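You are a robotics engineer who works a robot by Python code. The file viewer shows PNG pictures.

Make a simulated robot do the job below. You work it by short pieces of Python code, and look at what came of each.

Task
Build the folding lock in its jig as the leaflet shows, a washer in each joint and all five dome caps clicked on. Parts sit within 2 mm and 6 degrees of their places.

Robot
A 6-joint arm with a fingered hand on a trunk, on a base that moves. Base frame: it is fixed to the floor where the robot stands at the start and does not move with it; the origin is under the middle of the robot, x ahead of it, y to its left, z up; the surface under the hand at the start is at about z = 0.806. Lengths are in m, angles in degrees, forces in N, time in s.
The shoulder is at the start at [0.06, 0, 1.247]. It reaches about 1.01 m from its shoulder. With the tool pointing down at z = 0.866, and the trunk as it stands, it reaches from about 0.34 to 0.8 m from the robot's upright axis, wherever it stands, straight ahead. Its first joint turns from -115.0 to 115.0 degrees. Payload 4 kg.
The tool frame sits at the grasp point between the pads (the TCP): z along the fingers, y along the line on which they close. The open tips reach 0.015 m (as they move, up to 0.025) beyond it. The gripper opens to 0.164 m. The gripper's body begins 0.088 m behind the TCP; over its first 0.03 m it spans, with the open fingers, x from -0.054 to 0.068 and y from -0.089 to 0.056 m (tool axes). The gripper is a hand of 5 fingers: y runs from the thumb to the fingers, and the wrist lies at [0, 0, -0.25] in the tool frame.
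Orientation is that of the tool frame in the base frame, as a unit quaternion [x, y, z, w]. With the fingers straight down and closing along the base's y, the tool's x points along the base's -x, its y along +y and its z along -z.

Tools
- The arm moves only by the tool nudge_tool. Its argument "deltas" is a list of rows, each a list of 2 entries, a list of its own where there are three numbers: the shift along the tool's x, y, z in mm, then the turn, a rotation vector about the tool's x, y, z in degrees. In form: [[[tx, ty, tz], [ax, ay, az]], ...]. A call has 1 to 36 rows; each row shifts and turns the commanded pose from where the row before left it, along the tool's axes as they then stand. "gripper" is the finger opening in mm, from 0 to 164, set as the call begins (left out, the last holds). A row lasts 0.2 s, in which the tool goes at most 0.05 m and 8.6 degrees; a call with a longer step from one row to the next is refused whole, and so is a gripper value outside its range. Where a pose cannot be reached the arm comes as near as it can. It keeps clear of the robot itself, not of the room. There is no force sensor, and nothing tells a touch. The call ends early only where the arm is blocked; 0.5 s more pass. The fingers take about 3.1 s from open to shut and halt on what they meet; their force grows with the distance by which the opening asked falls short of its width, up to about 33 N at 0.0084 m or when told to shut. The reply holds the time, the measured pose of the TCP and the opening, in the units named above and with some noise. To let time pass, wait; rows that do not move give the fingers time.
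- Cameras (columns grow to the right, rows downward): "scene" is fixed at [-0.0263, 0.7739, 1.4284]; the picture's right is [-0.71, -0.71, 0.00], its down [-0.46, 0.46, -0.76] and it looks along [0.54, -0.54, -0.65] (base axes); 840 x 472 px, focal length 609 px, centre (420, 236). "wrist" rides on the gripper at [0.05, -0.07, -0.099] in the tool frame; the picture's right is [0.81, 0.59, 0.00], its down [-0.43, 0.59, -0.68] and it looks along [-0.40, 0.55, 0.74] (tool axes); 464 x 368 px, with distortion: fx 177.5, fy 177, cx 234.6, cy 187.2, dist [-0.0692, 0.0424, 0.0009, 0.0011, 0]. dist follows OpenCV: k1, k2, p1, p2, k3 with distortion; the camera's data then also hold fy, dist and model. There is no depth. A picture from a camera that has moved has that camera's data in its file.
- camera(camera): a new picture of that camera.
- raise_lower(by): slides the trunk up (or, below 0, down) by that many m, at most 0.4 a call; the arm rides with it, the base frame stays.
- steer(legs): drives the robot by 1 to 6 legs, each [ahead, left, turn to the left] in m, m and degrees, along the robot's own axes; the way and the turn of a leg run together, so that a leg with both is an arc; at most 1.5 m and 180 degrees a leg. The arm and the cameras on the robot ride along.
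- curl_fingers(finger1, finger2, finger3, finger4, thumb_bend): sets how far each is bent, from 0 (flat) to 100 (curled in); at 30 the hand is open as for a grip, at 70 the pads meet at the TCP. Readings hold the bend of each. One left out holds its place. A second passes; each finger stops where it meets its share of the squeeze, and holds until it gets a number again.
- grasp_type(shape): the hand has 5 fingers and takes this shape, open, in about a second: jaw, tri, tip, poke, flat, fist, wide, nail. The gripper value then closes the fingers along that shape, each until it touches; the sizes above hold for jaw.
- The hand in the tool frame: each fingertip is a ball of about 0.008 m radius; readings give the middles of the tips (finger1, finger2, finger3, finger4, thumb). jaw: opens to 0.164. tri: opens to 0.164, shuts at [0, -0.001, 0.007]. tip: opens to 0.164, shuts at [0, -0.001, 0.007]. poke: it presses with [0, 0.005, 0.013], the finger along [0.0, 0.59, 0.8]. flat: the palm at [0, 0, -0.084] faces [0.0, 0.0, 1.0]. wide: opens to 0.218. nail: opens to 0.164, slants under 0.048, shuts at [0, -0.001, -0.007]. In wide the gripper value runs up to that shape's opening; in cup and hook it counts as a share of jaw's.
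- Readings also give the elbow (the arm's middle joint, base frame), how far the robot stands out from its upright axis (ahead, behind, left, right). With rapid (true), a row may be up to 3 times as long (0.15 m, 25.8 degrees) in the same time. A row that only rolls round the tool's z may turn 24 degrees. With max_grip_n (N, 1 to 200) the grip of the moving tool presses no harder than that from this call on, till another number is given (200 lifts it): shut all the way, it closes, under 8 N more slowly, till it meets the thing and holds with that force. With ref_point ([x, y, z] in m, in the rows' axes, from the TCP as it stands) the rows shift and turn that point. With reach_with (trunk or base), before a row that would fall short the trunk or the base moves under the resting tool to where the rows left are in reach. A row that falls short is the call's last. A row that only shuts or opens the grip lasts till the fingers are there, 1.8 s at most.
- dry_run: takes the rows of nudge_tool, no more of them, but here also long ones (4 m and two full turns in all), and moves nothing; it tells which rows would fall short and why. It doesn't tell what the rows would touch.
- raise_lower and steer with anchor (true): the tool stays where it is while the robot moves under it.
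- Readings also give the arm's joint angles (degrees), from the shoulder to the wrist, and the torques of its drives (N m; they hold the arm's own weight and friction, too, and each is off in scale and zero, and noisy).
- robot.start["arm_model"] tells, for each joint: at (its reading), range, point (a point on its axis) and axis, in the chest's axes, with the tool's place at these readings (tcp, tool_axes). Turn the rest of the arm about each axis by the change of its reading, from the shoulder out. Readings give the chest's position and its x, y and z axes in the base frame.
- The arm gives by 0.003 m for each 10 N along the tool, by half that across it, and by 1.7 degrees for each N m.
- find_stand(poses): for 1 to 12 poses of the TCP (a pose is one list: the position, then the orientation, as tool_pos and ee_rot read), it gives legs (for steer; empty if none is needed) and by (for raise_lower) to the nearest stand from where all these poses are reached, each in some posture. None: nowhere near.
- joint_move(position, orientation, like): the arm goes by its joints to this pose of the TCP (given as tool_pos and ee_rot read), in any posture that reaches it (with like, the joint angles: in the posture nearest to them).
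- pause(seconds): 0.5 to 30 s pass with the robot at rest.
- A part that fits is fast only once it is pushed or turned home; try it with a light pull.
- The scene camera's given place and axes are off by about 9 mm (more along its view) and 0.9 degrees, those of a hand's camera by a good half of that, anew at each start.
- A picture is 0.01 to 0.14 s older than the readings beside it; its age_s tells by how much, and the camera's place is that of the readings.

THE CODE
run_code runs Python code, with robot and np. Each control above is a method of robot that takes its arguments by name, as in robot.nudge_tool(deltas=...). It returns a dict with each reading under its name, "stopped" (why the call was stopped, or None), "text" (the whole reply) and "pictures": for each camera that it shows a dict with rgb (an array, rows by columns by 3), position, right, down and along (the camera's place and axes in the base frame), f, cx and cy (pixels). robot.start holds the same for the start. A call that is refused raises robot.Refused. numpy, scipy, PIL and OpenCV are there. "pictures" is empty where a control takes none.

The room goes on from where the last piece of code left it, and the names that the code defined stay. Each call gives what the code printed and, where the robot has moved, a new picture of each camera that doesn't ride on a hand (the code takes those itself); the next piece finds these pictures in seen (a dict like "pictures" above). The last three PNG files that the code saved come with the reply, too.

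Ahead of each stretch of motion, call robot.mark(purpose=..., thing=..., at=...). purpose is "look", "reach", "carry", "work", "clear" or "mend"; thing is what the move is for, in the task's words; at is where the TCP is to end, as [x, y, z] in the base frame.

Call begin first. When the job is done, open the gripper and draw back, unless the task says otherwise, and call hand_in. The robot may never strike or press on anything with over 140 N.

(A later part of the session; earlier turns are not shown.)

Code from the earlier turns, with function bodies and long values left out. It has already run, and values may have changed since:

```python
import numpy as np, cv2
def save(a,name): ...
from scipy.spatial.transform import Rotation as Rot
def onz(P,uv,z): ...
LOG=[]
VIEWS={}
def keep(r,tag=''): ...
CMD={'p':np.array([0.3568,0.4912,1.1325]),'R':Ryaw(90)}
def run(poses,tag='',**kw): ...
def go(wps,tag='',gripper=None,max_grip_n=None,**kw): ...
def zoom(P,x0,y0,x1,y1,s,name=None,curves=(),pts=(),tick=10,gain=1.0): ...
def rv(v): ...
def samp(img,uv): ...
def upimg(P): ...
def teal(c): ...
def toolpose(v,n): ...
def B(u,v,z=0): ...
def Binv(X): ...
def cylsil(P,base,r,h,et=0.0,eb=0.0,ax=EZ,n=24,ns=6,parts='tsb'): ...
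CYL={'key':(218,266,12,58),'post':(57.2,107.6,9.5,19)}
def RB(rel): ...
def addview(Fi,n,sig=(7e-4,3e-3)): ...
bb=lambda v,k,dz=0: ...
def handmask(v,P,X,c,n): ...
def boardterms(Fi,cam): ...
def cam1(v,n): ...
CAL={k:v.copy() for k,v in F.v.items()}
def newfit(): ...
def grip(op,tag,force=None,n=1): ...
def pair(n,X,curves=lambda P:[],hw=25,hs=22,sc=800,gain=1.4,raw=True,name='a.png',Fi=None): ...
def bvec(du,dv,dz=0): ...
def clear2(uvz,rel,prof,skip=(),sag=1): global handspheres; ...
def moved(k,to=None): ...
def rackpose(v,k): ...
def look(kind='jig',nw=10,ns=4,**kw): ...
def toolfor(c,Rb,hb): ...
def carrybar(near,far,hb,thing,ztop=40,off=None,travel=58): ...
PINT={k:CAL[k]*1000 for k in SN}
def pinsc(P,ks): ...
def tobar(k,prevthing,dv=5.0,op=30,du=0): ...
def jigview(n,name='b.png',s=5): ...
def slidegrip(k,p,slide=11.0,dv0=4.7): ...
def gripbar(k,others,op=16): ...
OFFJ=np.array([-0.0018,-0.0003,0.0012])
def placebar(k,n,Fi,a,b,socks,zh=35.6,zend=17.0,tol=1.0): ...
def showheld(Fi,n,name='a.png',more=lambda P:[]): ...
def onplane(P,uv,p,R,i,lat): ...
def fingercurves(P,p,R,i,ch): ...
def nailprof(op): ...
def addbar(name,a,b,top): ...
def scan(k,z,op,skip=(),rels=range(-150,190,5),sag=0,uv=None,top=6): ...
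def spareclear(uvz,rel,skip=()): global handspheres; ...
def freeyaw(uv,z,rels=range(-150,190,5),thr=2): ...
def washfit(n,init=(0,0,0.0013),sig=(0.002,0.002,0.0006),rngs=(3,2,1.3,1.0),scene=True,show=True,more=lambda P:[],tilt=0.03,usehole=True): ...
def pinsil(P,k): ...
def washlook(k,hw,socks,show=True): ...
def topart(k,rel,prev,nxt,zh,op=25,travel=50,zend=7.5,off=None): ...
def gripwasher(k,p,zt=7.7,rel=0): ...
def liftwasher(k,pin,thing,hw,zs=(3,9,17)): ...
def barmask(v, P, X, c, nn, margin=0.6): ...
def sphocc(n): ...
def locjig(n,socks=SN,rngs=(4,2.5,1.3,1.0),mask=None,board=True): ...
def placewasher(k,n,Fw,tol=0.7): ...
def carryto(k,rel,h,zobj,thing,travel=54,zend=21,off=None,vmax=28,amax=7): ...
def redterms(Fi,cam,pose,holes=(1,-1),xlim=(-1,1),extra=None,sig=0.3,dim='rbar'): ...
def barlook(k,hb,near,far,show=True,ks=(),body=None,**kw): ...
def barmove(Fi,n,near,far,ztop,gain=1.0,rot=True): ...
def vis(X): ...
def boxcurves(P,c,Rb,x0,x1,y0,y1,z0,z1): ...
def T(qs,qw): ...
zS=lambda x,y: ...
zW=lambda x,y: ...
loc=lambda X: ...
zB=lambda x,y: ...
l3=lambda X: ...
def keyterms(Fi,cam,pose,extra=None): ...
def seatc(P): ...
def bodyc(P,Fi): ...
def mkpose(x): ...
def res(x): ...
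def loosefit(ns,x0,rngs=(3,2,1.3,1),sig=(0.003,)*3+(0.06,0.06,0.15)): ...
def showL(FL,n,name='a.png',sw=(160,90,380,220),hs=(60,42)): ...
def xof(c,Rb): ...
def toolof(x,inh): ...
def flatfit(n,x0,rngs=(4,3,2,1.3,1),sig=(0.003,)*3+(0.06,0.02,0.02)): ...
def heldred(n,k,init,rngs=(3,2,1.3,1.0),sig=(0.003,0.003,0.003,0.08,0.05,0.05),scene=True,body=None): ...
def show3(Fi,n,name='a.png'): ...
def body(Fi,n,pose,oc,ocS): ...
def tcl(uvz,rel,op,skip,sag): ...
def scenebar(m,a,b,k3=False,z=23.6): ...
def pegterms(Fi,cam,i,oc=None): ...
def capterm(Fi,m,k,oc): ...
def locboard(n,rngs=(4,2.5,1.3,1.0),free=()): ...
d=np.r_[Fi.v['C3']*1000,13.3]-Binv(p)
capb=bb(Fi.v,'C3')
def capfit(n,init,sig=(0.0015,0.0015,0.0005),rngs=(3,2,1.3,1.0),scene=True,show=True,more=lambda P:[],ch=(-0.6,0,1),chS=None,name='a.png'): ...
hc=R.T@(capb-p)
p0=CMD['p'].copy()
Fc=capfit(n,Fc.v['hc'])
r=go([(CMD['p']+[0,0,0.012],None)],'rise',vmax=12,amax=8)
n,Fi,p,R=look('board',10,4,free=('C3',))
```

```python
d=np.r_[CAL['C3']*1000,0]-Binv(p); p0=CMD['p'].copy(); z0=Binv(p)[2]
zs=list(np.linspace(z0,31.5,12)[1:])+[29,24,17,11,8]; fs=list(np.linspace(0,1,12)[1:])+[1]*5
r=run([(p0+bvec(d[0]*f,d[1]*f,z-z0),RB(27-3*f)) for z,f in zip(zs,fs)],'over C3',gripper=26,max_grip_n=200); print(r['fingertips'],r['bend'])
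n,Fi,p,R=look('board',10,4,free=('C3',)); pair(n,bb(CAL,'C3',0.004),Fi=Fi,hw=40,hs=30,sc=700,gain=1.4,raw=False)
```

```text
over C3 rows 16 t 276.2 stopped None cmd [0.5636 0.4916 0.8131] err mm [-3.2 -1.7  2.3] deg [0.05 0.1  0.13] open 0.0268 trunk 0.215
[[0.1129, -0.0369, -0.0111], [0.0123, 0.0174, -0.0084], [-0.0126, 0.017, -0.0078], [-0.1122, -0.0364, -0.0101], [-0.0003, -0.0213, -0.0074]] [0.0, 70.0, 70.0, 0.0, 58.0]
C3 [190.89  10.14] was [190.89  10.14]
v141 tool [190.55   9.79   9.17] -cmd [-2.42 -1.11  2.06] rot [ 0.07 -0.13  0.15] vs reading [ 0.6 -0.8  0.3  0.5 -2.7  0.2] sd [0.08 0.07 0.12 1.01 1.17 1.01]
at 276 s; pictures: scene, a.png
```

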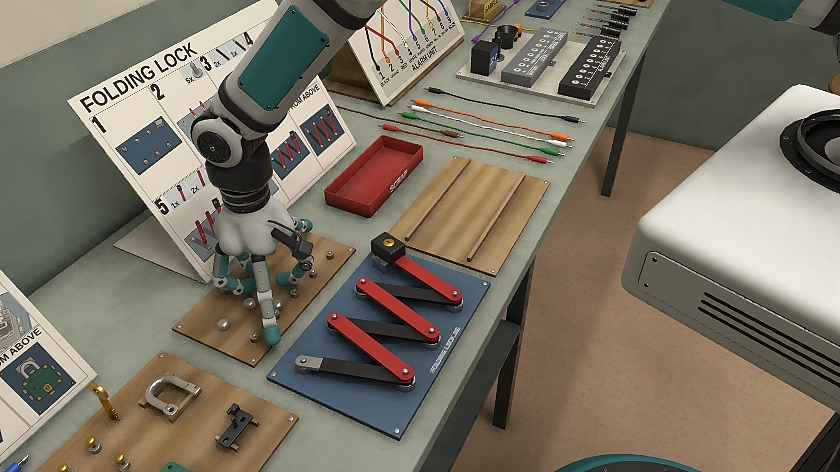

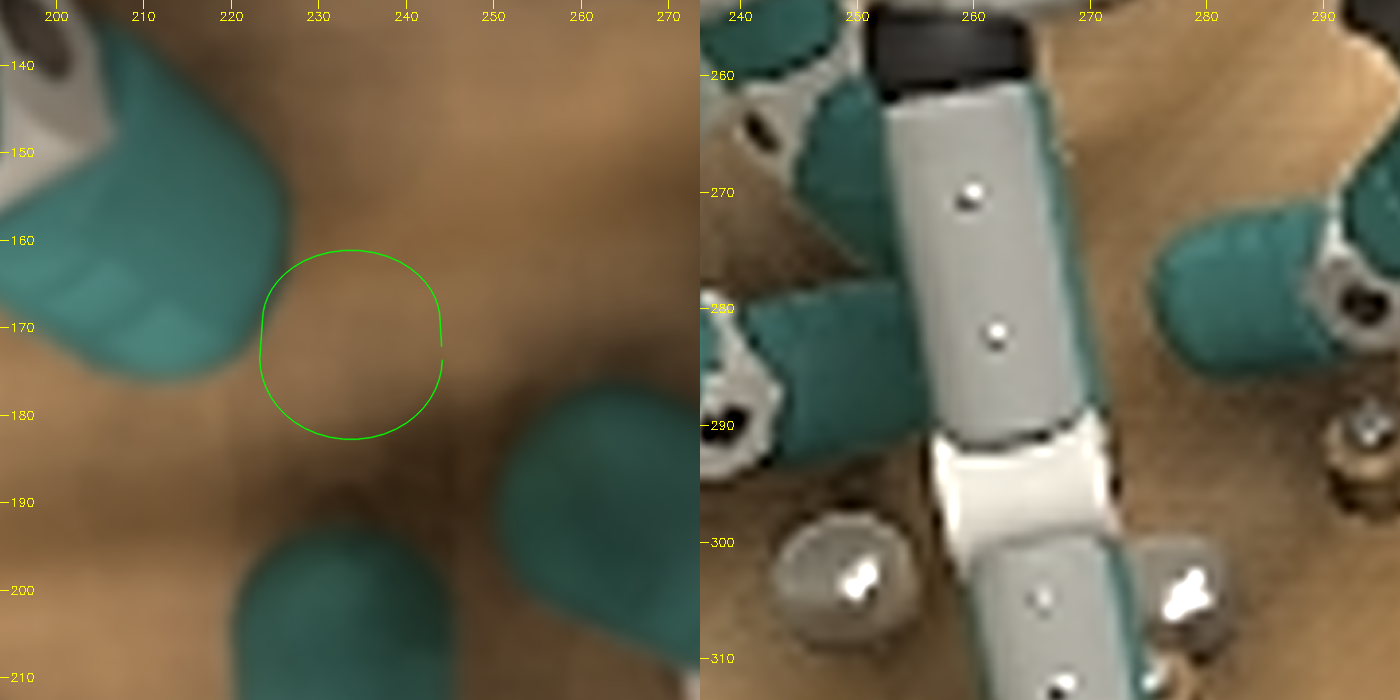

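```python
P=cam1(CAL,n); save(zoom(P,0,0,464,368,3,gain=1.2),'a.png')
P=cam1(CAL,'S'+n); save(zoom(P,100,180,420,400,4.6,gain=1.1),'b.png')
a=VIEWS[n]['S']['rgb'].astype(float); b=VIEWS['v140']['S']['rgb'].astype(float); dd=np.abs(a-b).max(2)
save(cv2.resize(np.clip(np.dstack([dd*4]*3)+a*0.25,0,255).astype(np.uint8),None,fx=1.8,fy=1.8),'c.png')
```

```text
at 276 s; pictures: a.png, b.png, c.png
```

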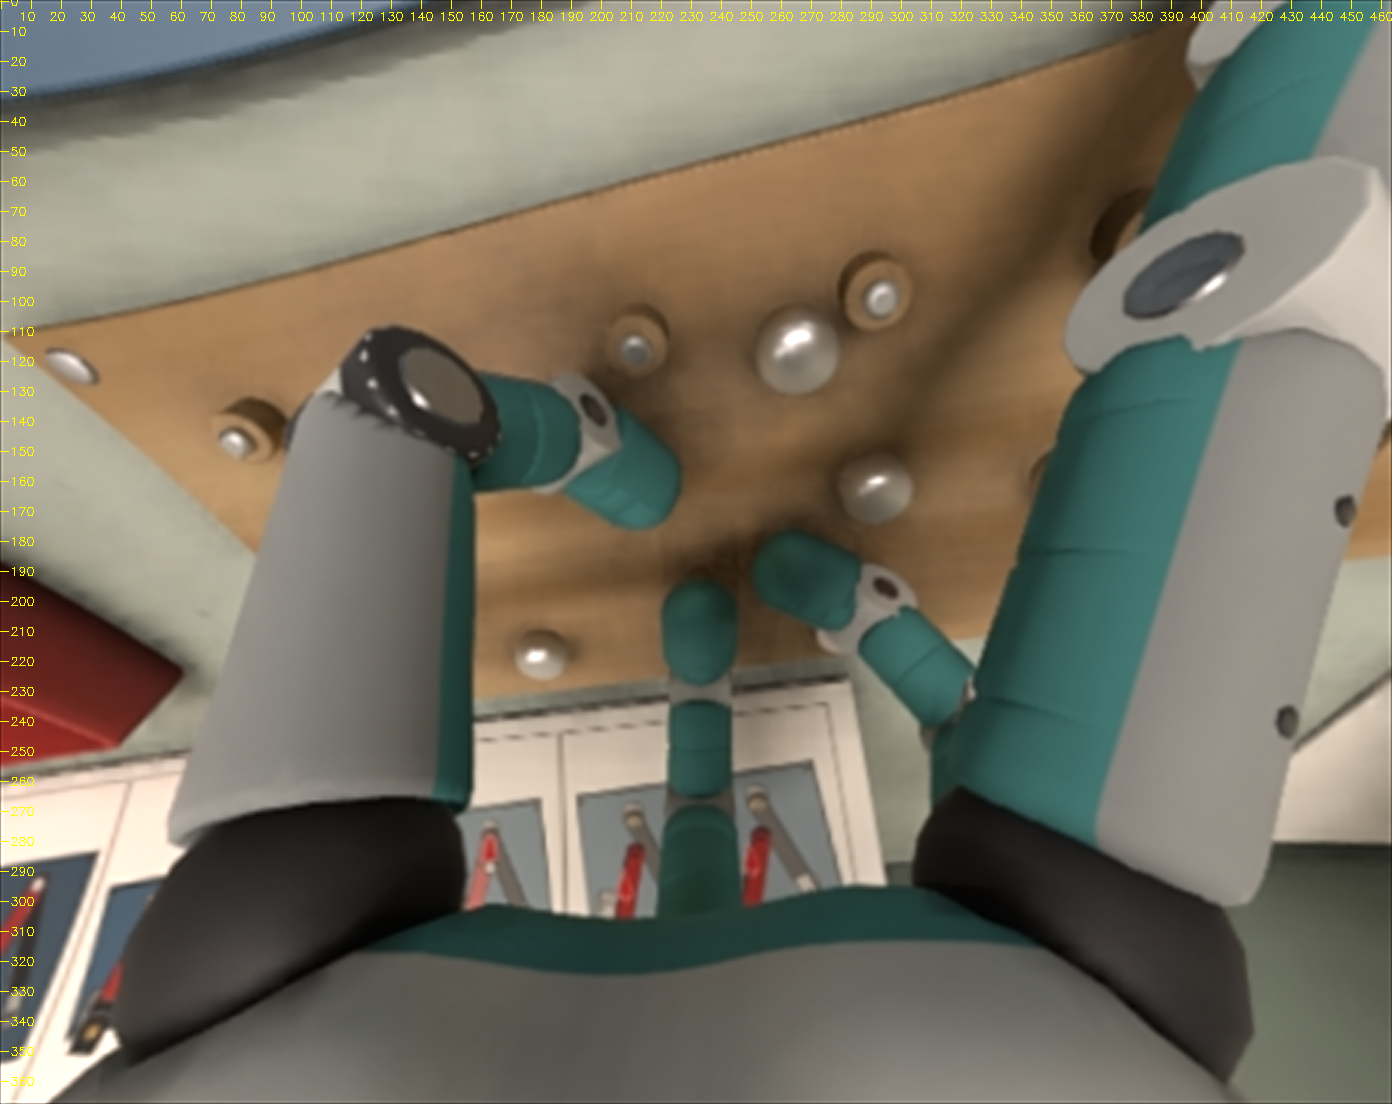

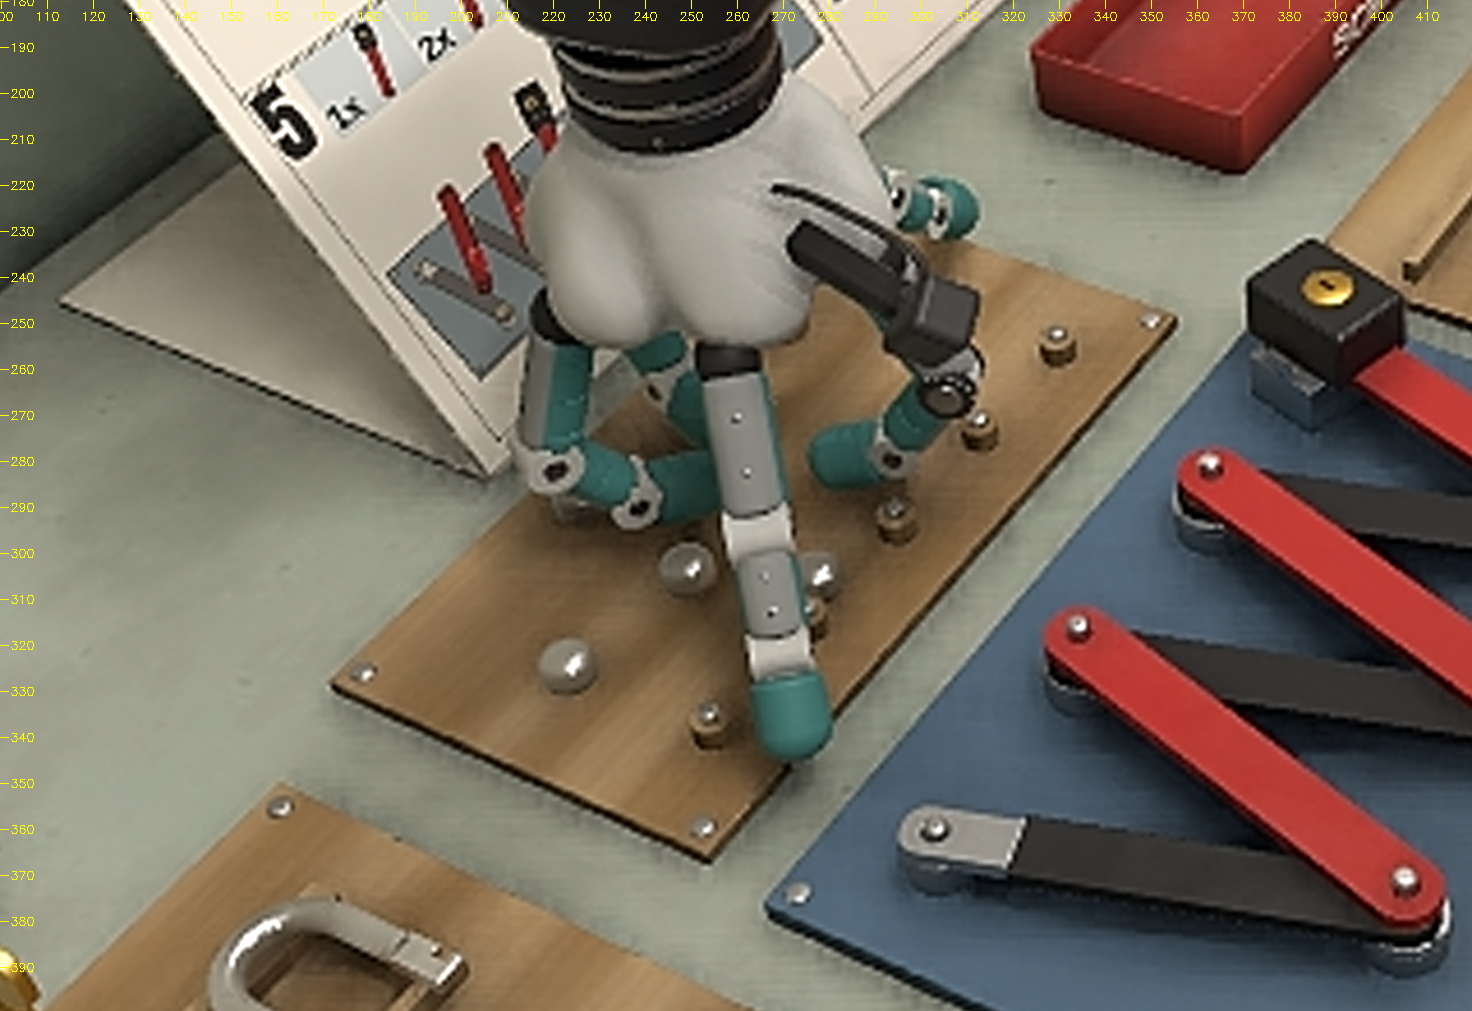

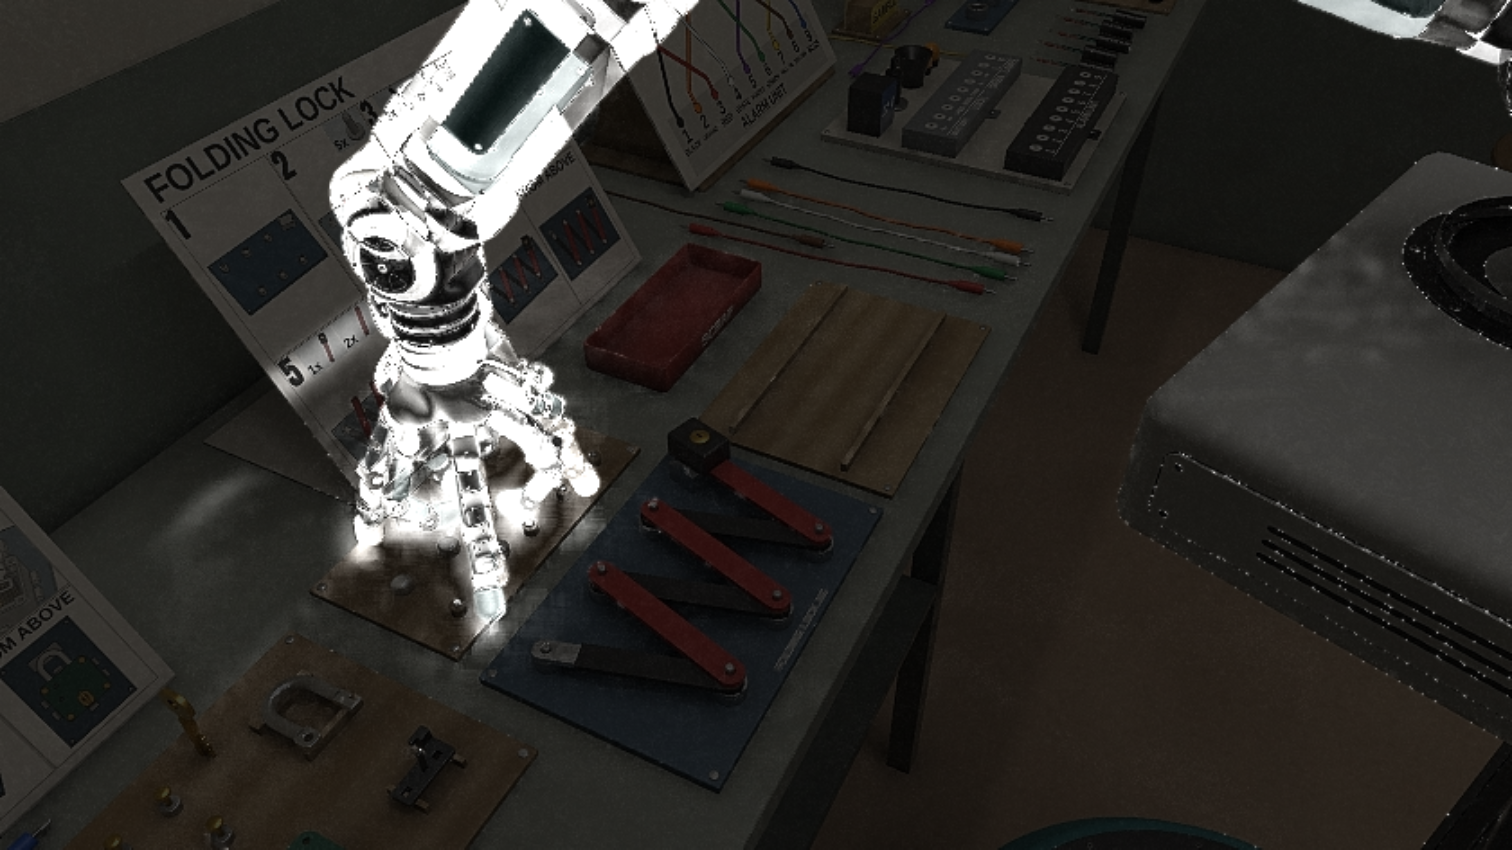

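```python
Pw=cam1(CAL,n); Ps=cam1(CAL,'S'+n)
best=[]
Fi=newfit(); X=Binv(onz(Ps,np.array([[223.5,286.8]]),B(0,0,3)[2])[0]); print(X, Binv(onz(Pw,np.array([[280.,208]]),B(0,0,3)[2])[0]))
Fi.add('C3',X[:2]/1000,0.003)
Fi.term(n,lambda v,P:cylsil(P,bb(v,'C3'),*v['cap'],ns=2),ch=[-0.6,0,1],mask=lambda v,P,X,c,nn:(c[:,1]>207)&(c[:,0]<281),thr=2,sig=0.6)
Fi.term('S'+n,lambda v,P:cylsil(P,bb(v,'C3'),*v['cap'],ns=2),ch=None,mask=lambda v,P,X,c,nn:(c[:,1]>288.5)&(c[:,0]<227),thr=2,sig=0.6)
Fi.solve((4,3,2,1.3)); print(Fi.v['C3']*1000); pair(n,bb(Fi.v,'C3',0.004),Fi=Fi,hw=24,hs=18,sc=600,gain=1.5)
CAL['C3']=Fi.v['C3']
def capscan(ks,op=26):
    for kk in ks:
        for t in ('','t'): CYL[kk+t]=(*(CAL[kk]*1000),*CYL[kk+t][2:])
    for k in ks:
        uv=CAL[k]*1000; o=[(rel,clear2([*uv,0.5],rel,nailprof(op),(k,k+'t'),1)[0]) for rel in range(-60,135,4)]
        print(k,[(rel,round(c[0])) for rel,c in o if c[0]>1.0])
capscan(('C1','C2','C3','C4','C5'))
```

```text
[243.37607109  43.7397819    3.        ] [238.73018259  42.46422688   3.        ]
[241.29586232  42.7104348 ]
C1 [(-44, 1), (-40, 3), (-36, 5), (-32, 7), (20, 5), (24, 9), (28, 12), (32, 13), (36, 12), (40, 12), (44, 12), (48, 9), (52, 7), (56, 4), (100, 1), (104, 3), (108, 5), (112, 8), (116, 10), (120, 6)]
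C2 [(-32, 2), (-28, 4), (-24, 4), (-20, 2)]
C3 []
C4 [(-8, 2)]
C5 [(24, 4)]
at 276 s; pictures: a.png
```

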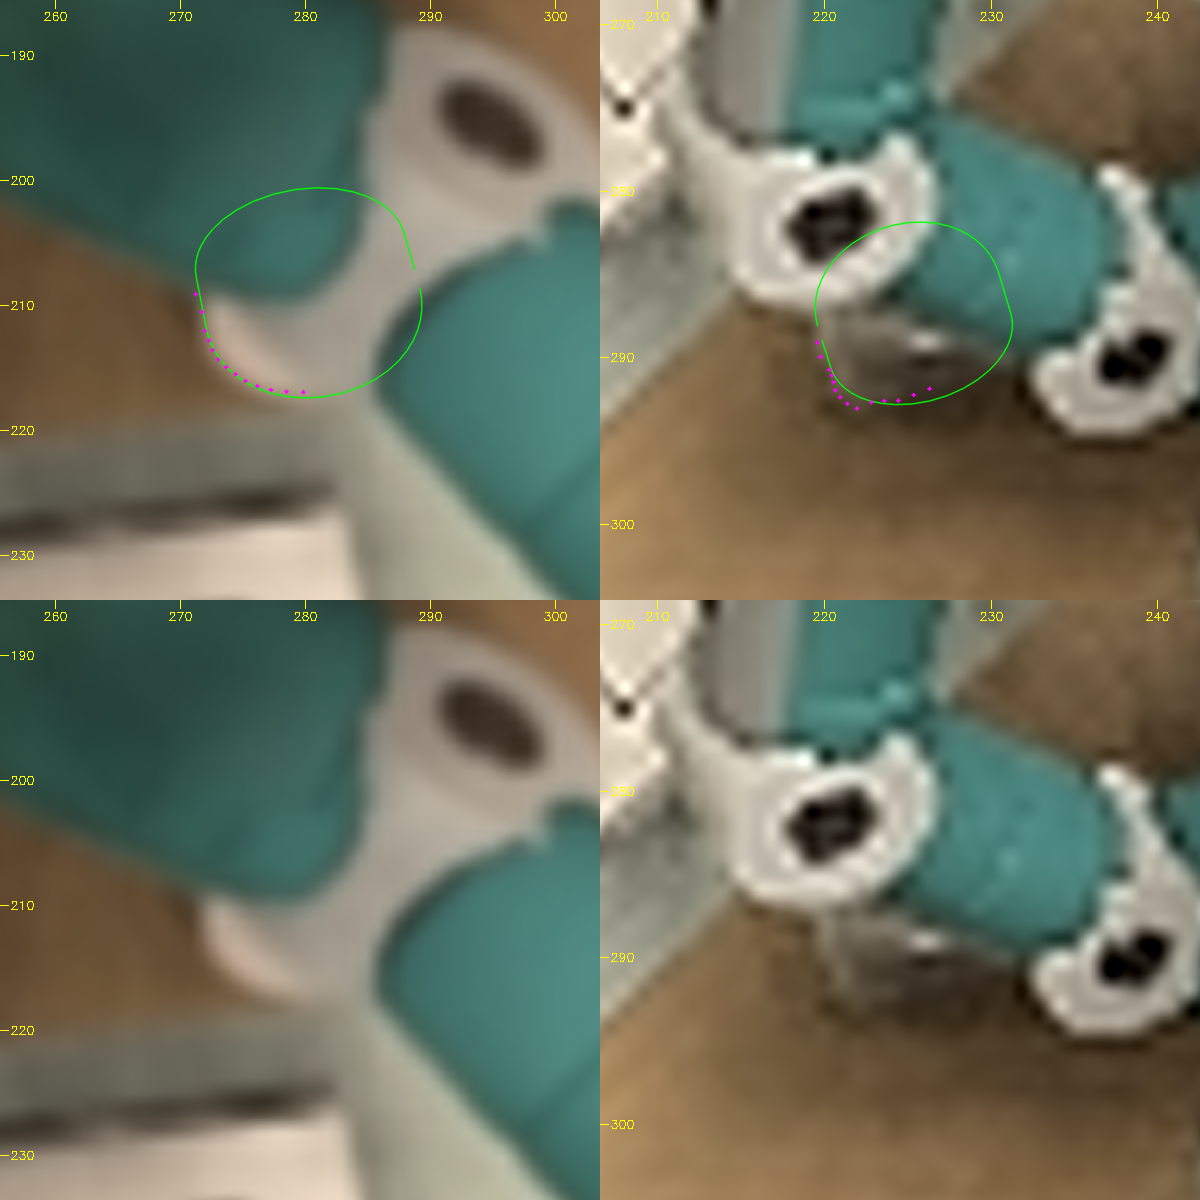

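```python
u,v=CAL['C5']*1000; robot.mark(purpose='reach',thing='first dome cap',at=list(B(u,v,0.5)))
OFFB=np.array([-0.0022,-0.0008,0.0015]); p0=CMD['p'].copy(); top=B(0,0,23)[2]; tgt=B(u,v,12)-OFFB
r=go([([p0[0],p0[1],top],None),([tgt[0],tgt[1],top],None),(tgt,None)],'over C5',vmax=16,amax=7,blend=0.008); print(r['fingertips'],r['bend'])
n,Fi,p,R=look('board',10,4,free=('C5','C3','C2')); pair(n,bb(CAL,'C5',0.004),Fi=Fi,hw=40,hs=30,sc=700,gain=1.4,raw=False); save(Fi.show(n,(0,0,464,368),2.5),'b.png')
```

```text
over C5 rows 6 t 277.8 stopped None cmd [0.5201 0.5062 0.8165] err mm [-2.3 -0.5  1.7] deg [0.   0.   0.13] open 0.0268 trunk 0.215
[[0.1129, -0.0369, -0.0111], [0.0129, 0.0167, -0.0074], [-0.0126, 0.017, -0.0078], [-0.1122, -0.0364, -0.0101], [-0.0003, -0.0213, -0.0074]] [0.0, 70.0, 70.0, 0.0, 58.0]
C5 [154.27  37.31] was [154.05  37.44]
C3 [241.97  42.79] was [241.3   42.71]
C2 [191.26  51.91] was [191.    52.48]
v142 tool [153.87  37.24  12.01] -cmd [-2.31 -1.04  1.51] rot [ 0.01 -0.13  0.1 ] vs reading [-0.6 -0.5 -0.1  0.  -2.   0.5] sd [0.17 0.12 0.17 1.1  1.23 1.6 ]
at 278 s; pictures: scene, a.png, b.png
```

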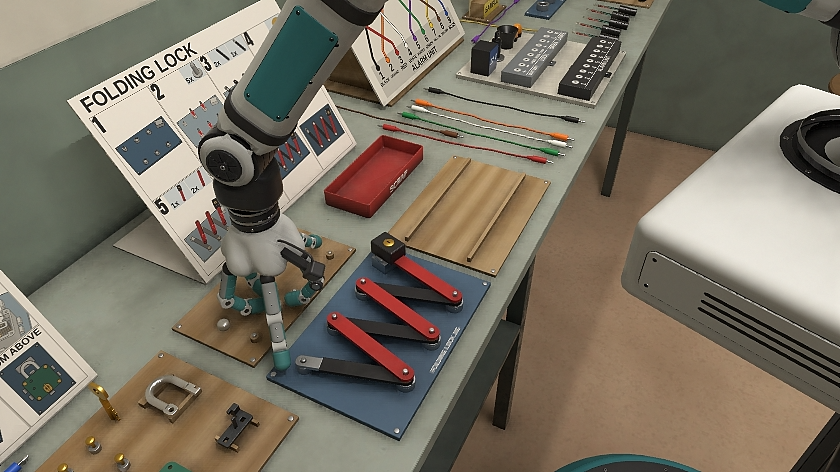

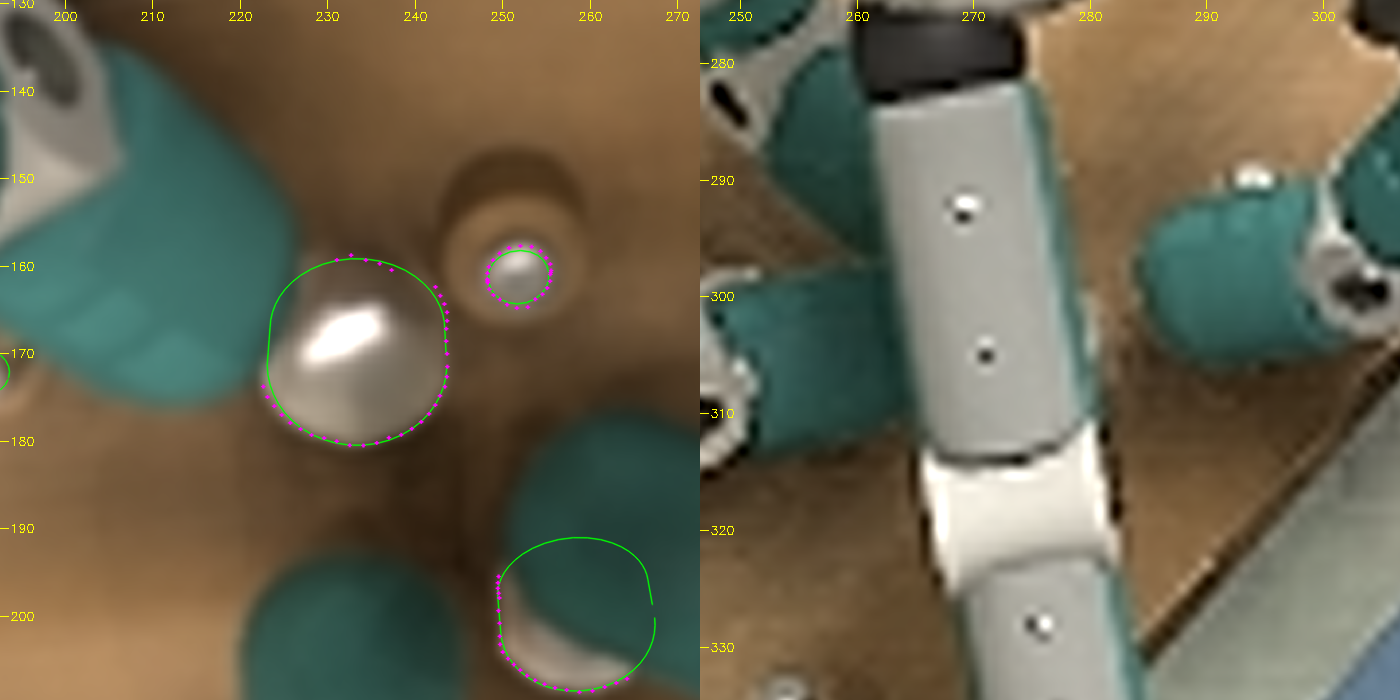

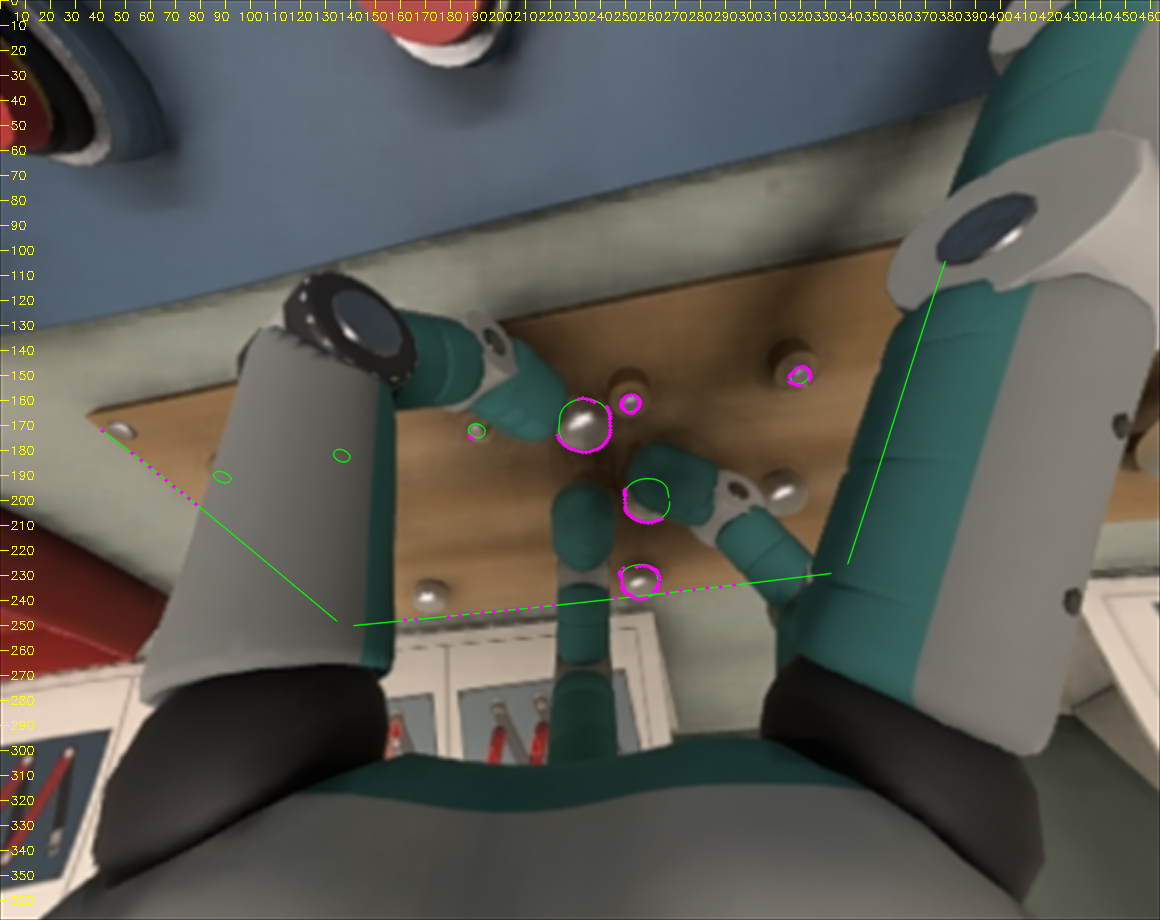

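```python
import inspect
print(n, LOG[-1]['fingertips'], LOG[-1]['opening'], LOG[-1]['bend'])
print(Binv(CMD['p']), Binv(np.array(LOG[-1]['tool_pos'])), CAL['C5'])
```

```text
v142 [[0.1129, -0.0369, -0.0111], [0.0129, 0.0167, -0.0074], [-0.0126, 0.017, -0.0078], [-0.1122, -0.0364, -0.0101], [-0.0003, -0.0213, -0.0074]] 0.0268 [0.0, 70.0, 70.0, 0.0, 58.0]
[156.38749326  37.51145257  10.5       ] [154.0822104   37.72571766  12.2290988 ] [0.15404771 0.03743777]
at 278 s; pictures: none, as the robot has not moved
```

```python
r=robot.camera(camera='wrist'); im=r['pictures']['wrist']['rgb']
from PIL import Image
Image.fromarray(im).resize((928,736),Image.LANCZOS).save('w.png')
r=robot.camera(camera='scene'); im=r['pictures']['scene']['rgb']
Image.fromarray(im).resize((1680,944),Image.LANCZOS).save('s.png')
```

```text
at 278 s; pictures: w.png, s.png
```

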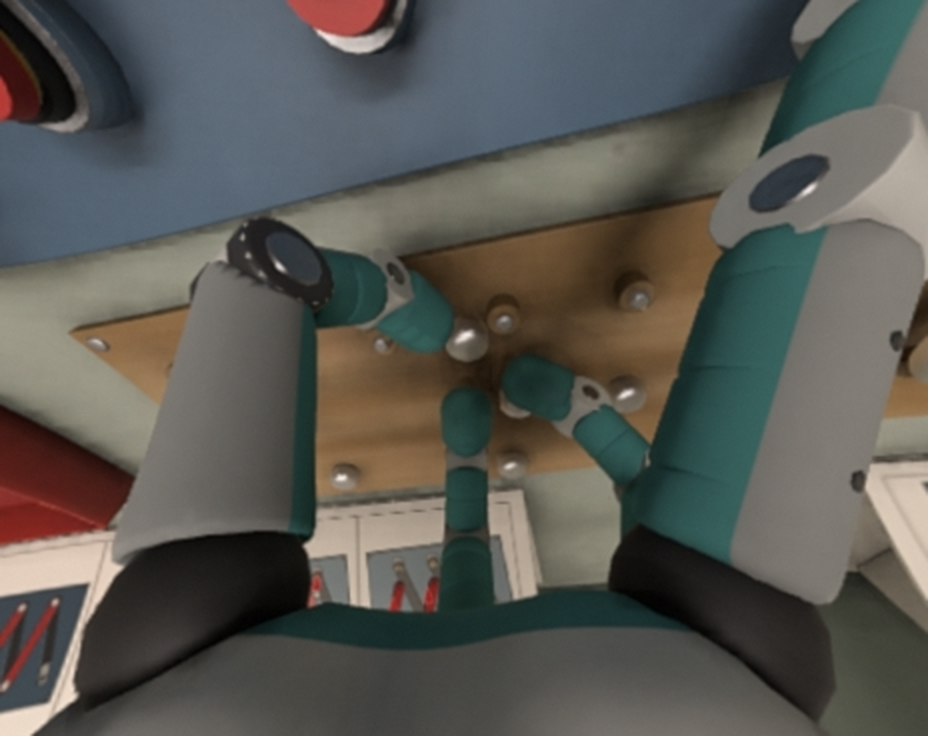

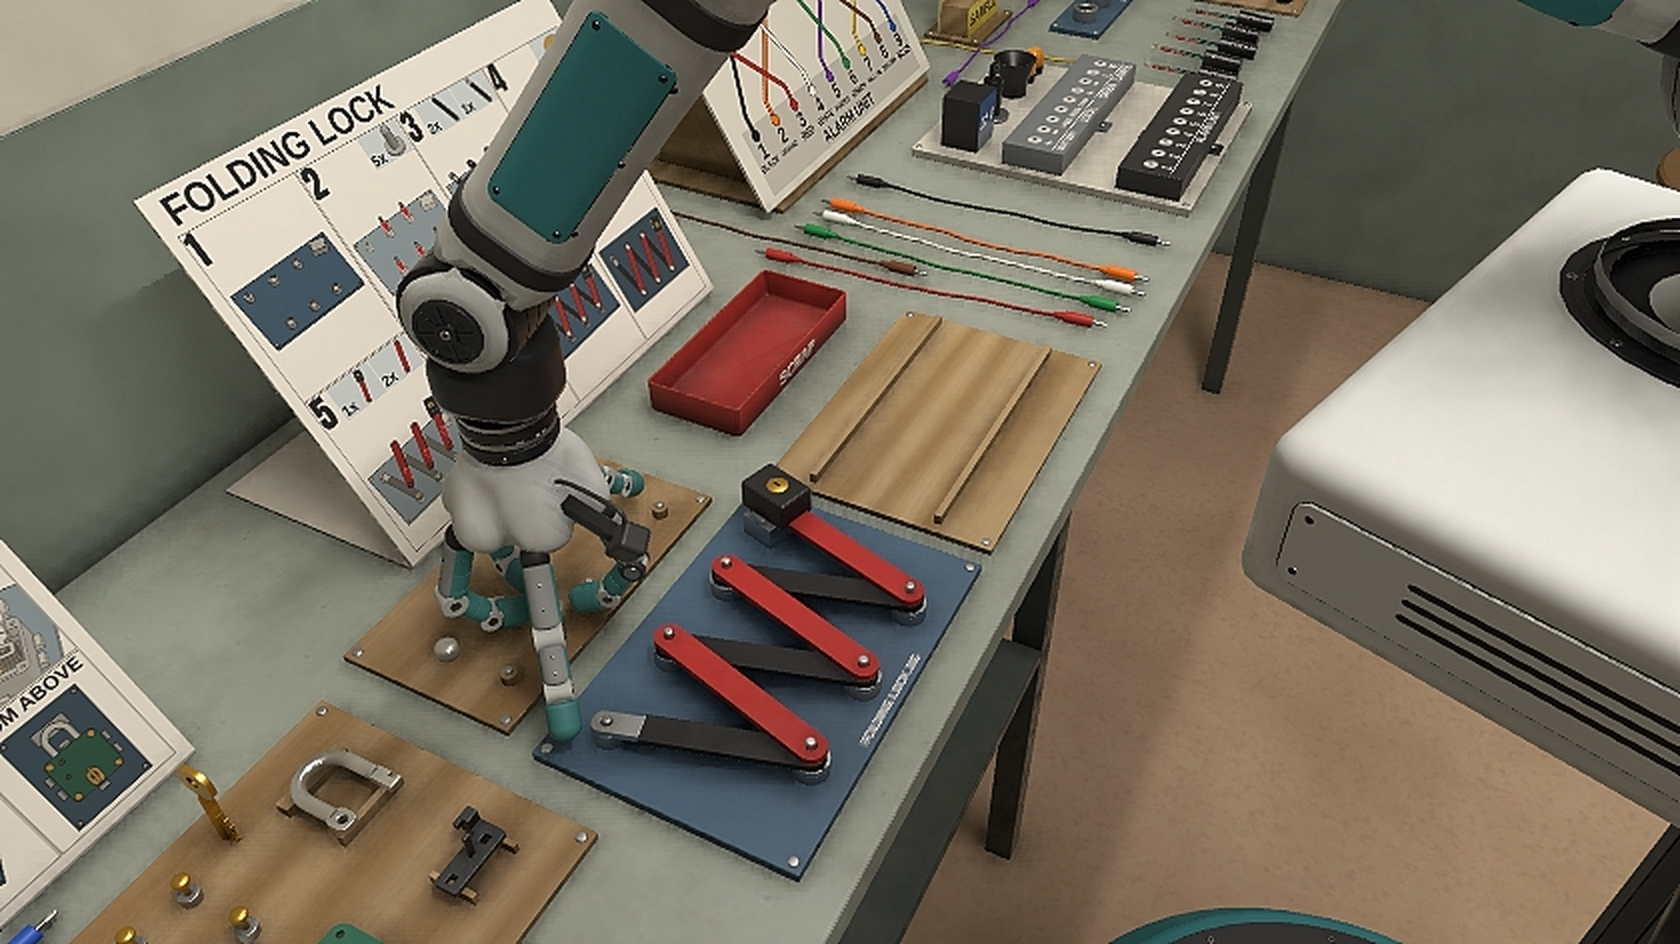

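```python
robot.mark(purpose='reach',thing='first dome cap',at=list(B(154.2,37.3,0.4)))
p0=CMD['p'].copy()
r=run([(p0+bvec(0.3*f,0.05*f,-12.6*f),CMD['R']) for f in (0.3,0.65,0.9,1)],'down'); print(r['fingertips'],r['bend'])
r=grip(0,'pinch',force=5); print(r['fingertips'],r['bend'])
n,Fi,p,R=look('board',8,2,free=())
hc0=R.T@(B(154.2,37.3,-1.3)-p); print(hc0*1000)
Fc=capfit(n,hc0,scene=False)
```

```text
down rows 4 t 278.9 stopped None cmd [0.5203 0.5064 0.8039] err mm [-2.3 -0.7  1.4] deg [0.   0.   0.13] open 0.0271 trunk 0.215
[[0.1129, -0.0369, -0.0111], [0.0129, 0.0167, -0.0074], [-0.0126, 0.017, -0.0078], [-0.1122, -0.0364, -0.0101], [-0.0005, -0.0212, -0.0091]] [0.0, 70.0, 70.0, 0.0, 58.0]
pinch rows 1 t 279.6 stopped None cmd [0.5203 0.5064 0.8039] err mm [-2.1 -0.5  1.2] deg [0.   0.   0.13] open 0.0147 trunk 0.215
[[0.1129, -0.0369, -0.0111], [0.0092, 0.0122, -0.0084], [-0.0091, 0.0125, -0.0078], [-0.1122, -0.0364, -0.0101], [-0.0002, -0.0146, -0.0081]] [0.0, 72.0, 72.0, 0.0, 61.0]
v143 tool [ 1.5435e+02  3.7570e+01 -1.0000e-02] -cmd [-2.23 -0.72  2.09] rot [-0.03 -0.16  0.03] vs reading [-0.1 -0.3  0.5 -1.1 -2.3 -1.5] sd [0.13 0.09 0.13 0.87 1.07 1.28]
[-0.18419215 -0.2450821   1.28810749]
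cap in hand [ 0.15 -0.08  0.95] sd [0.24 0.37 0.44] base at [154.22  37.67  -0.96] [('sil', 20)]
at 280 s; pictures: scene, a.png
```

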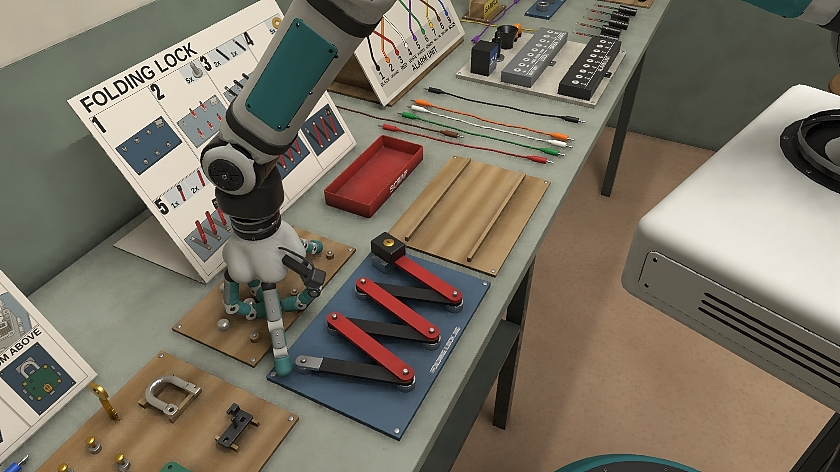

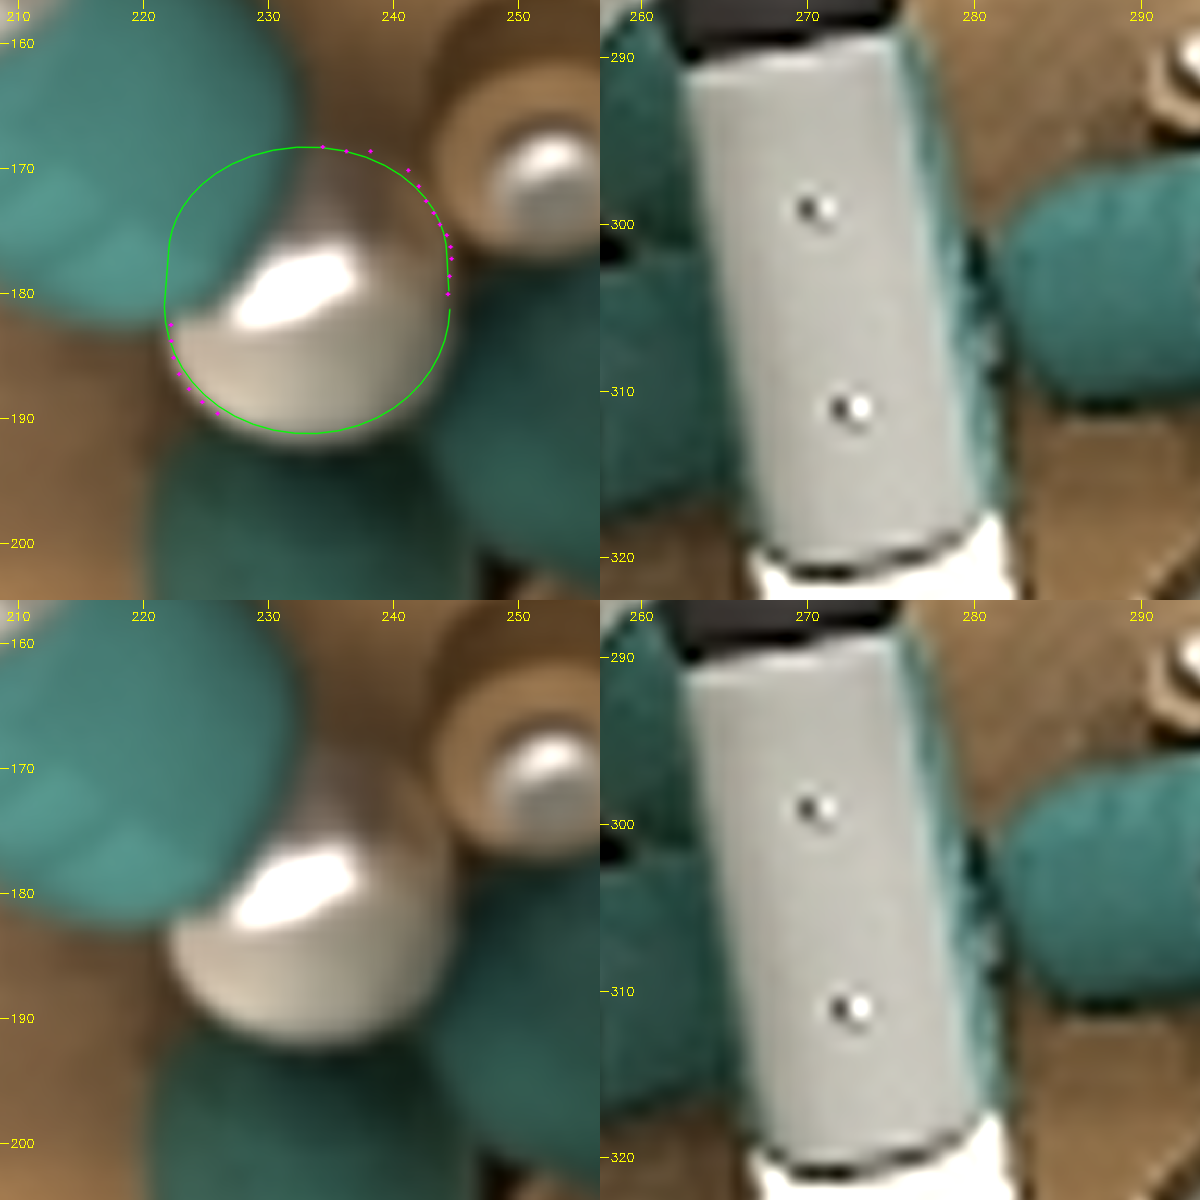

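```python
n0=n
robot.mark(purpose='carry',thing='first dome cap',at=list(B(*PINT['N3'],24)))
p0=CMD['p'].copy()
r=run([(p0+bvec(0,0,z),CMD['R']) for z in (5,13,21,29,37)],'lift'); print(r['fingertips'],r['bend'])
n,Fi,p,R=look('board',8,2,free=())
Fc=capfit(n,Fc.v['hc'],scene=False)
```

```text
lift rows 5 t 281.1 stopped None cmd [0.5203 0.5064 0.8409] err mm [-1.6 -1.   2.8] deg [0.   0.   0.13] open 0.0127 trunk 0.215
[[0.0991, -0.0319, 0.0012], [0.0086, 0.0106, -0.0078], [-0.0077, 0.0107, -0.0077], [-0.1012, -0.0335, -0.001], [0.0008, -0.0135, -0.0077]] [19.0, 73.0, 73.0, 15.0, 61.0]
v144 tool [153.83  37.78  36.71] -cmd [-2.79 -0.69  1.81] rot [ 0.06 -0.13  0.23] vs reading [-0.2 -0.2 -0.2  0.1 -2.1  1.7] sd [0.18 0.16 0.21 1.32 1.41 1.59]
cap in hand [ 0.39 -0.92  0.67] sd [0.24 0.41 0.45] base at [152.83  37.76  36.04] [('sil', 17)]
at 281 s; pictures: scene, a.png
```

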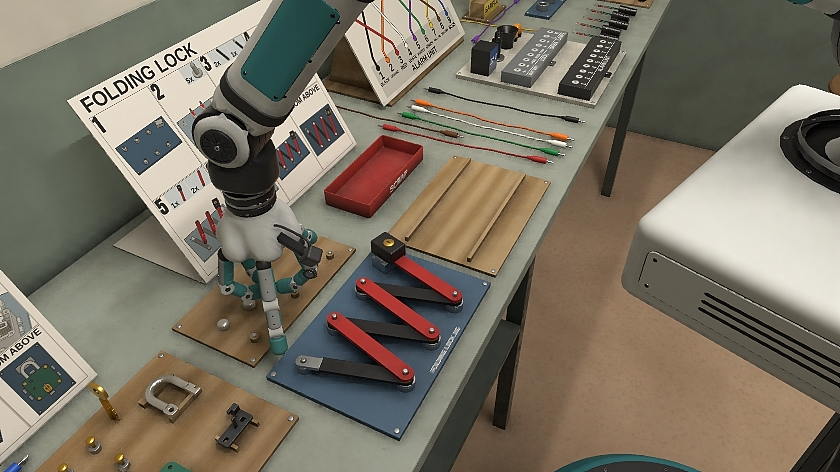

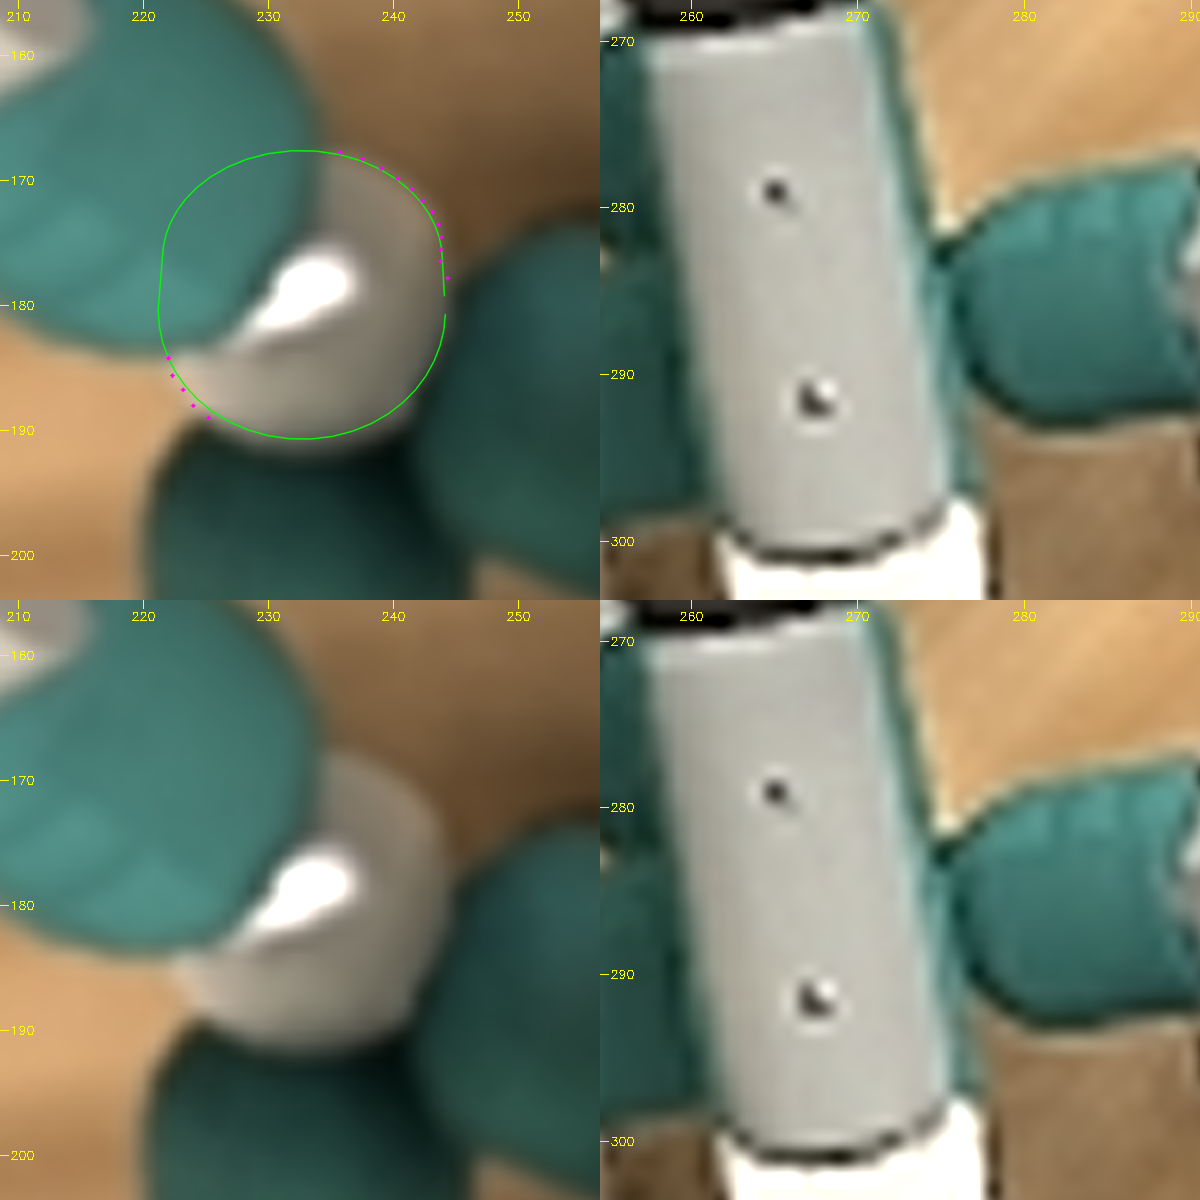

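```python
moved('C5'); CYL.pop('C5t',None)
print(OFFJ*1000)
hc=Fc.v['hc'][:3].copy()
carryto('N3',45,hc,35,'first dome cap',travel=68,zend=24.5,off=bvec(-2.4,1.0,1.0))
n,Fi,p,R=look('jig',10,4)
Fc=capfit(n,hc,scene=False,more=lambda P:[pinsil(P,'N3')],ch=None)
```

```text
[-1.8 -0.3  1.2]
carry rows 14 t 284.4 stopped None cmd [0.3447 0.3328 0.8406] err mm [-2.3 -0.3  1.1] deg [-0.2   0.16 -0.14] open 0.0127 trunk 0.215
[[0.1023, -0.0336, -0.001], [0.0074, 0.0121, -0.0081], [-0.0077, 0.0107, -0.0077], [-0.0978, -0.0318, 0.0005], [0.0008, -0.0135, -0.0077]] [15.0, 73.0, 73.0, 18.0, 61.0]
v145 tool [-67.33 -71.54  35.91] -cmd [-3.13 -0.04  1.24] rot [-0.28  0.14 -0.24] vs reading [-0.2 -0.6  0.8 -1.9 -0.6 -0.7] sd [0.1  0.08 0.16 0.73 0.45 0.69]
cap in hand [ 0.64 -1.37  0.23] sd [0.25 0.44 0.46] base at [-68.76 -72.05  35.69] [('sil', 15)]
at 284 s; pictures: scene, a.png
```

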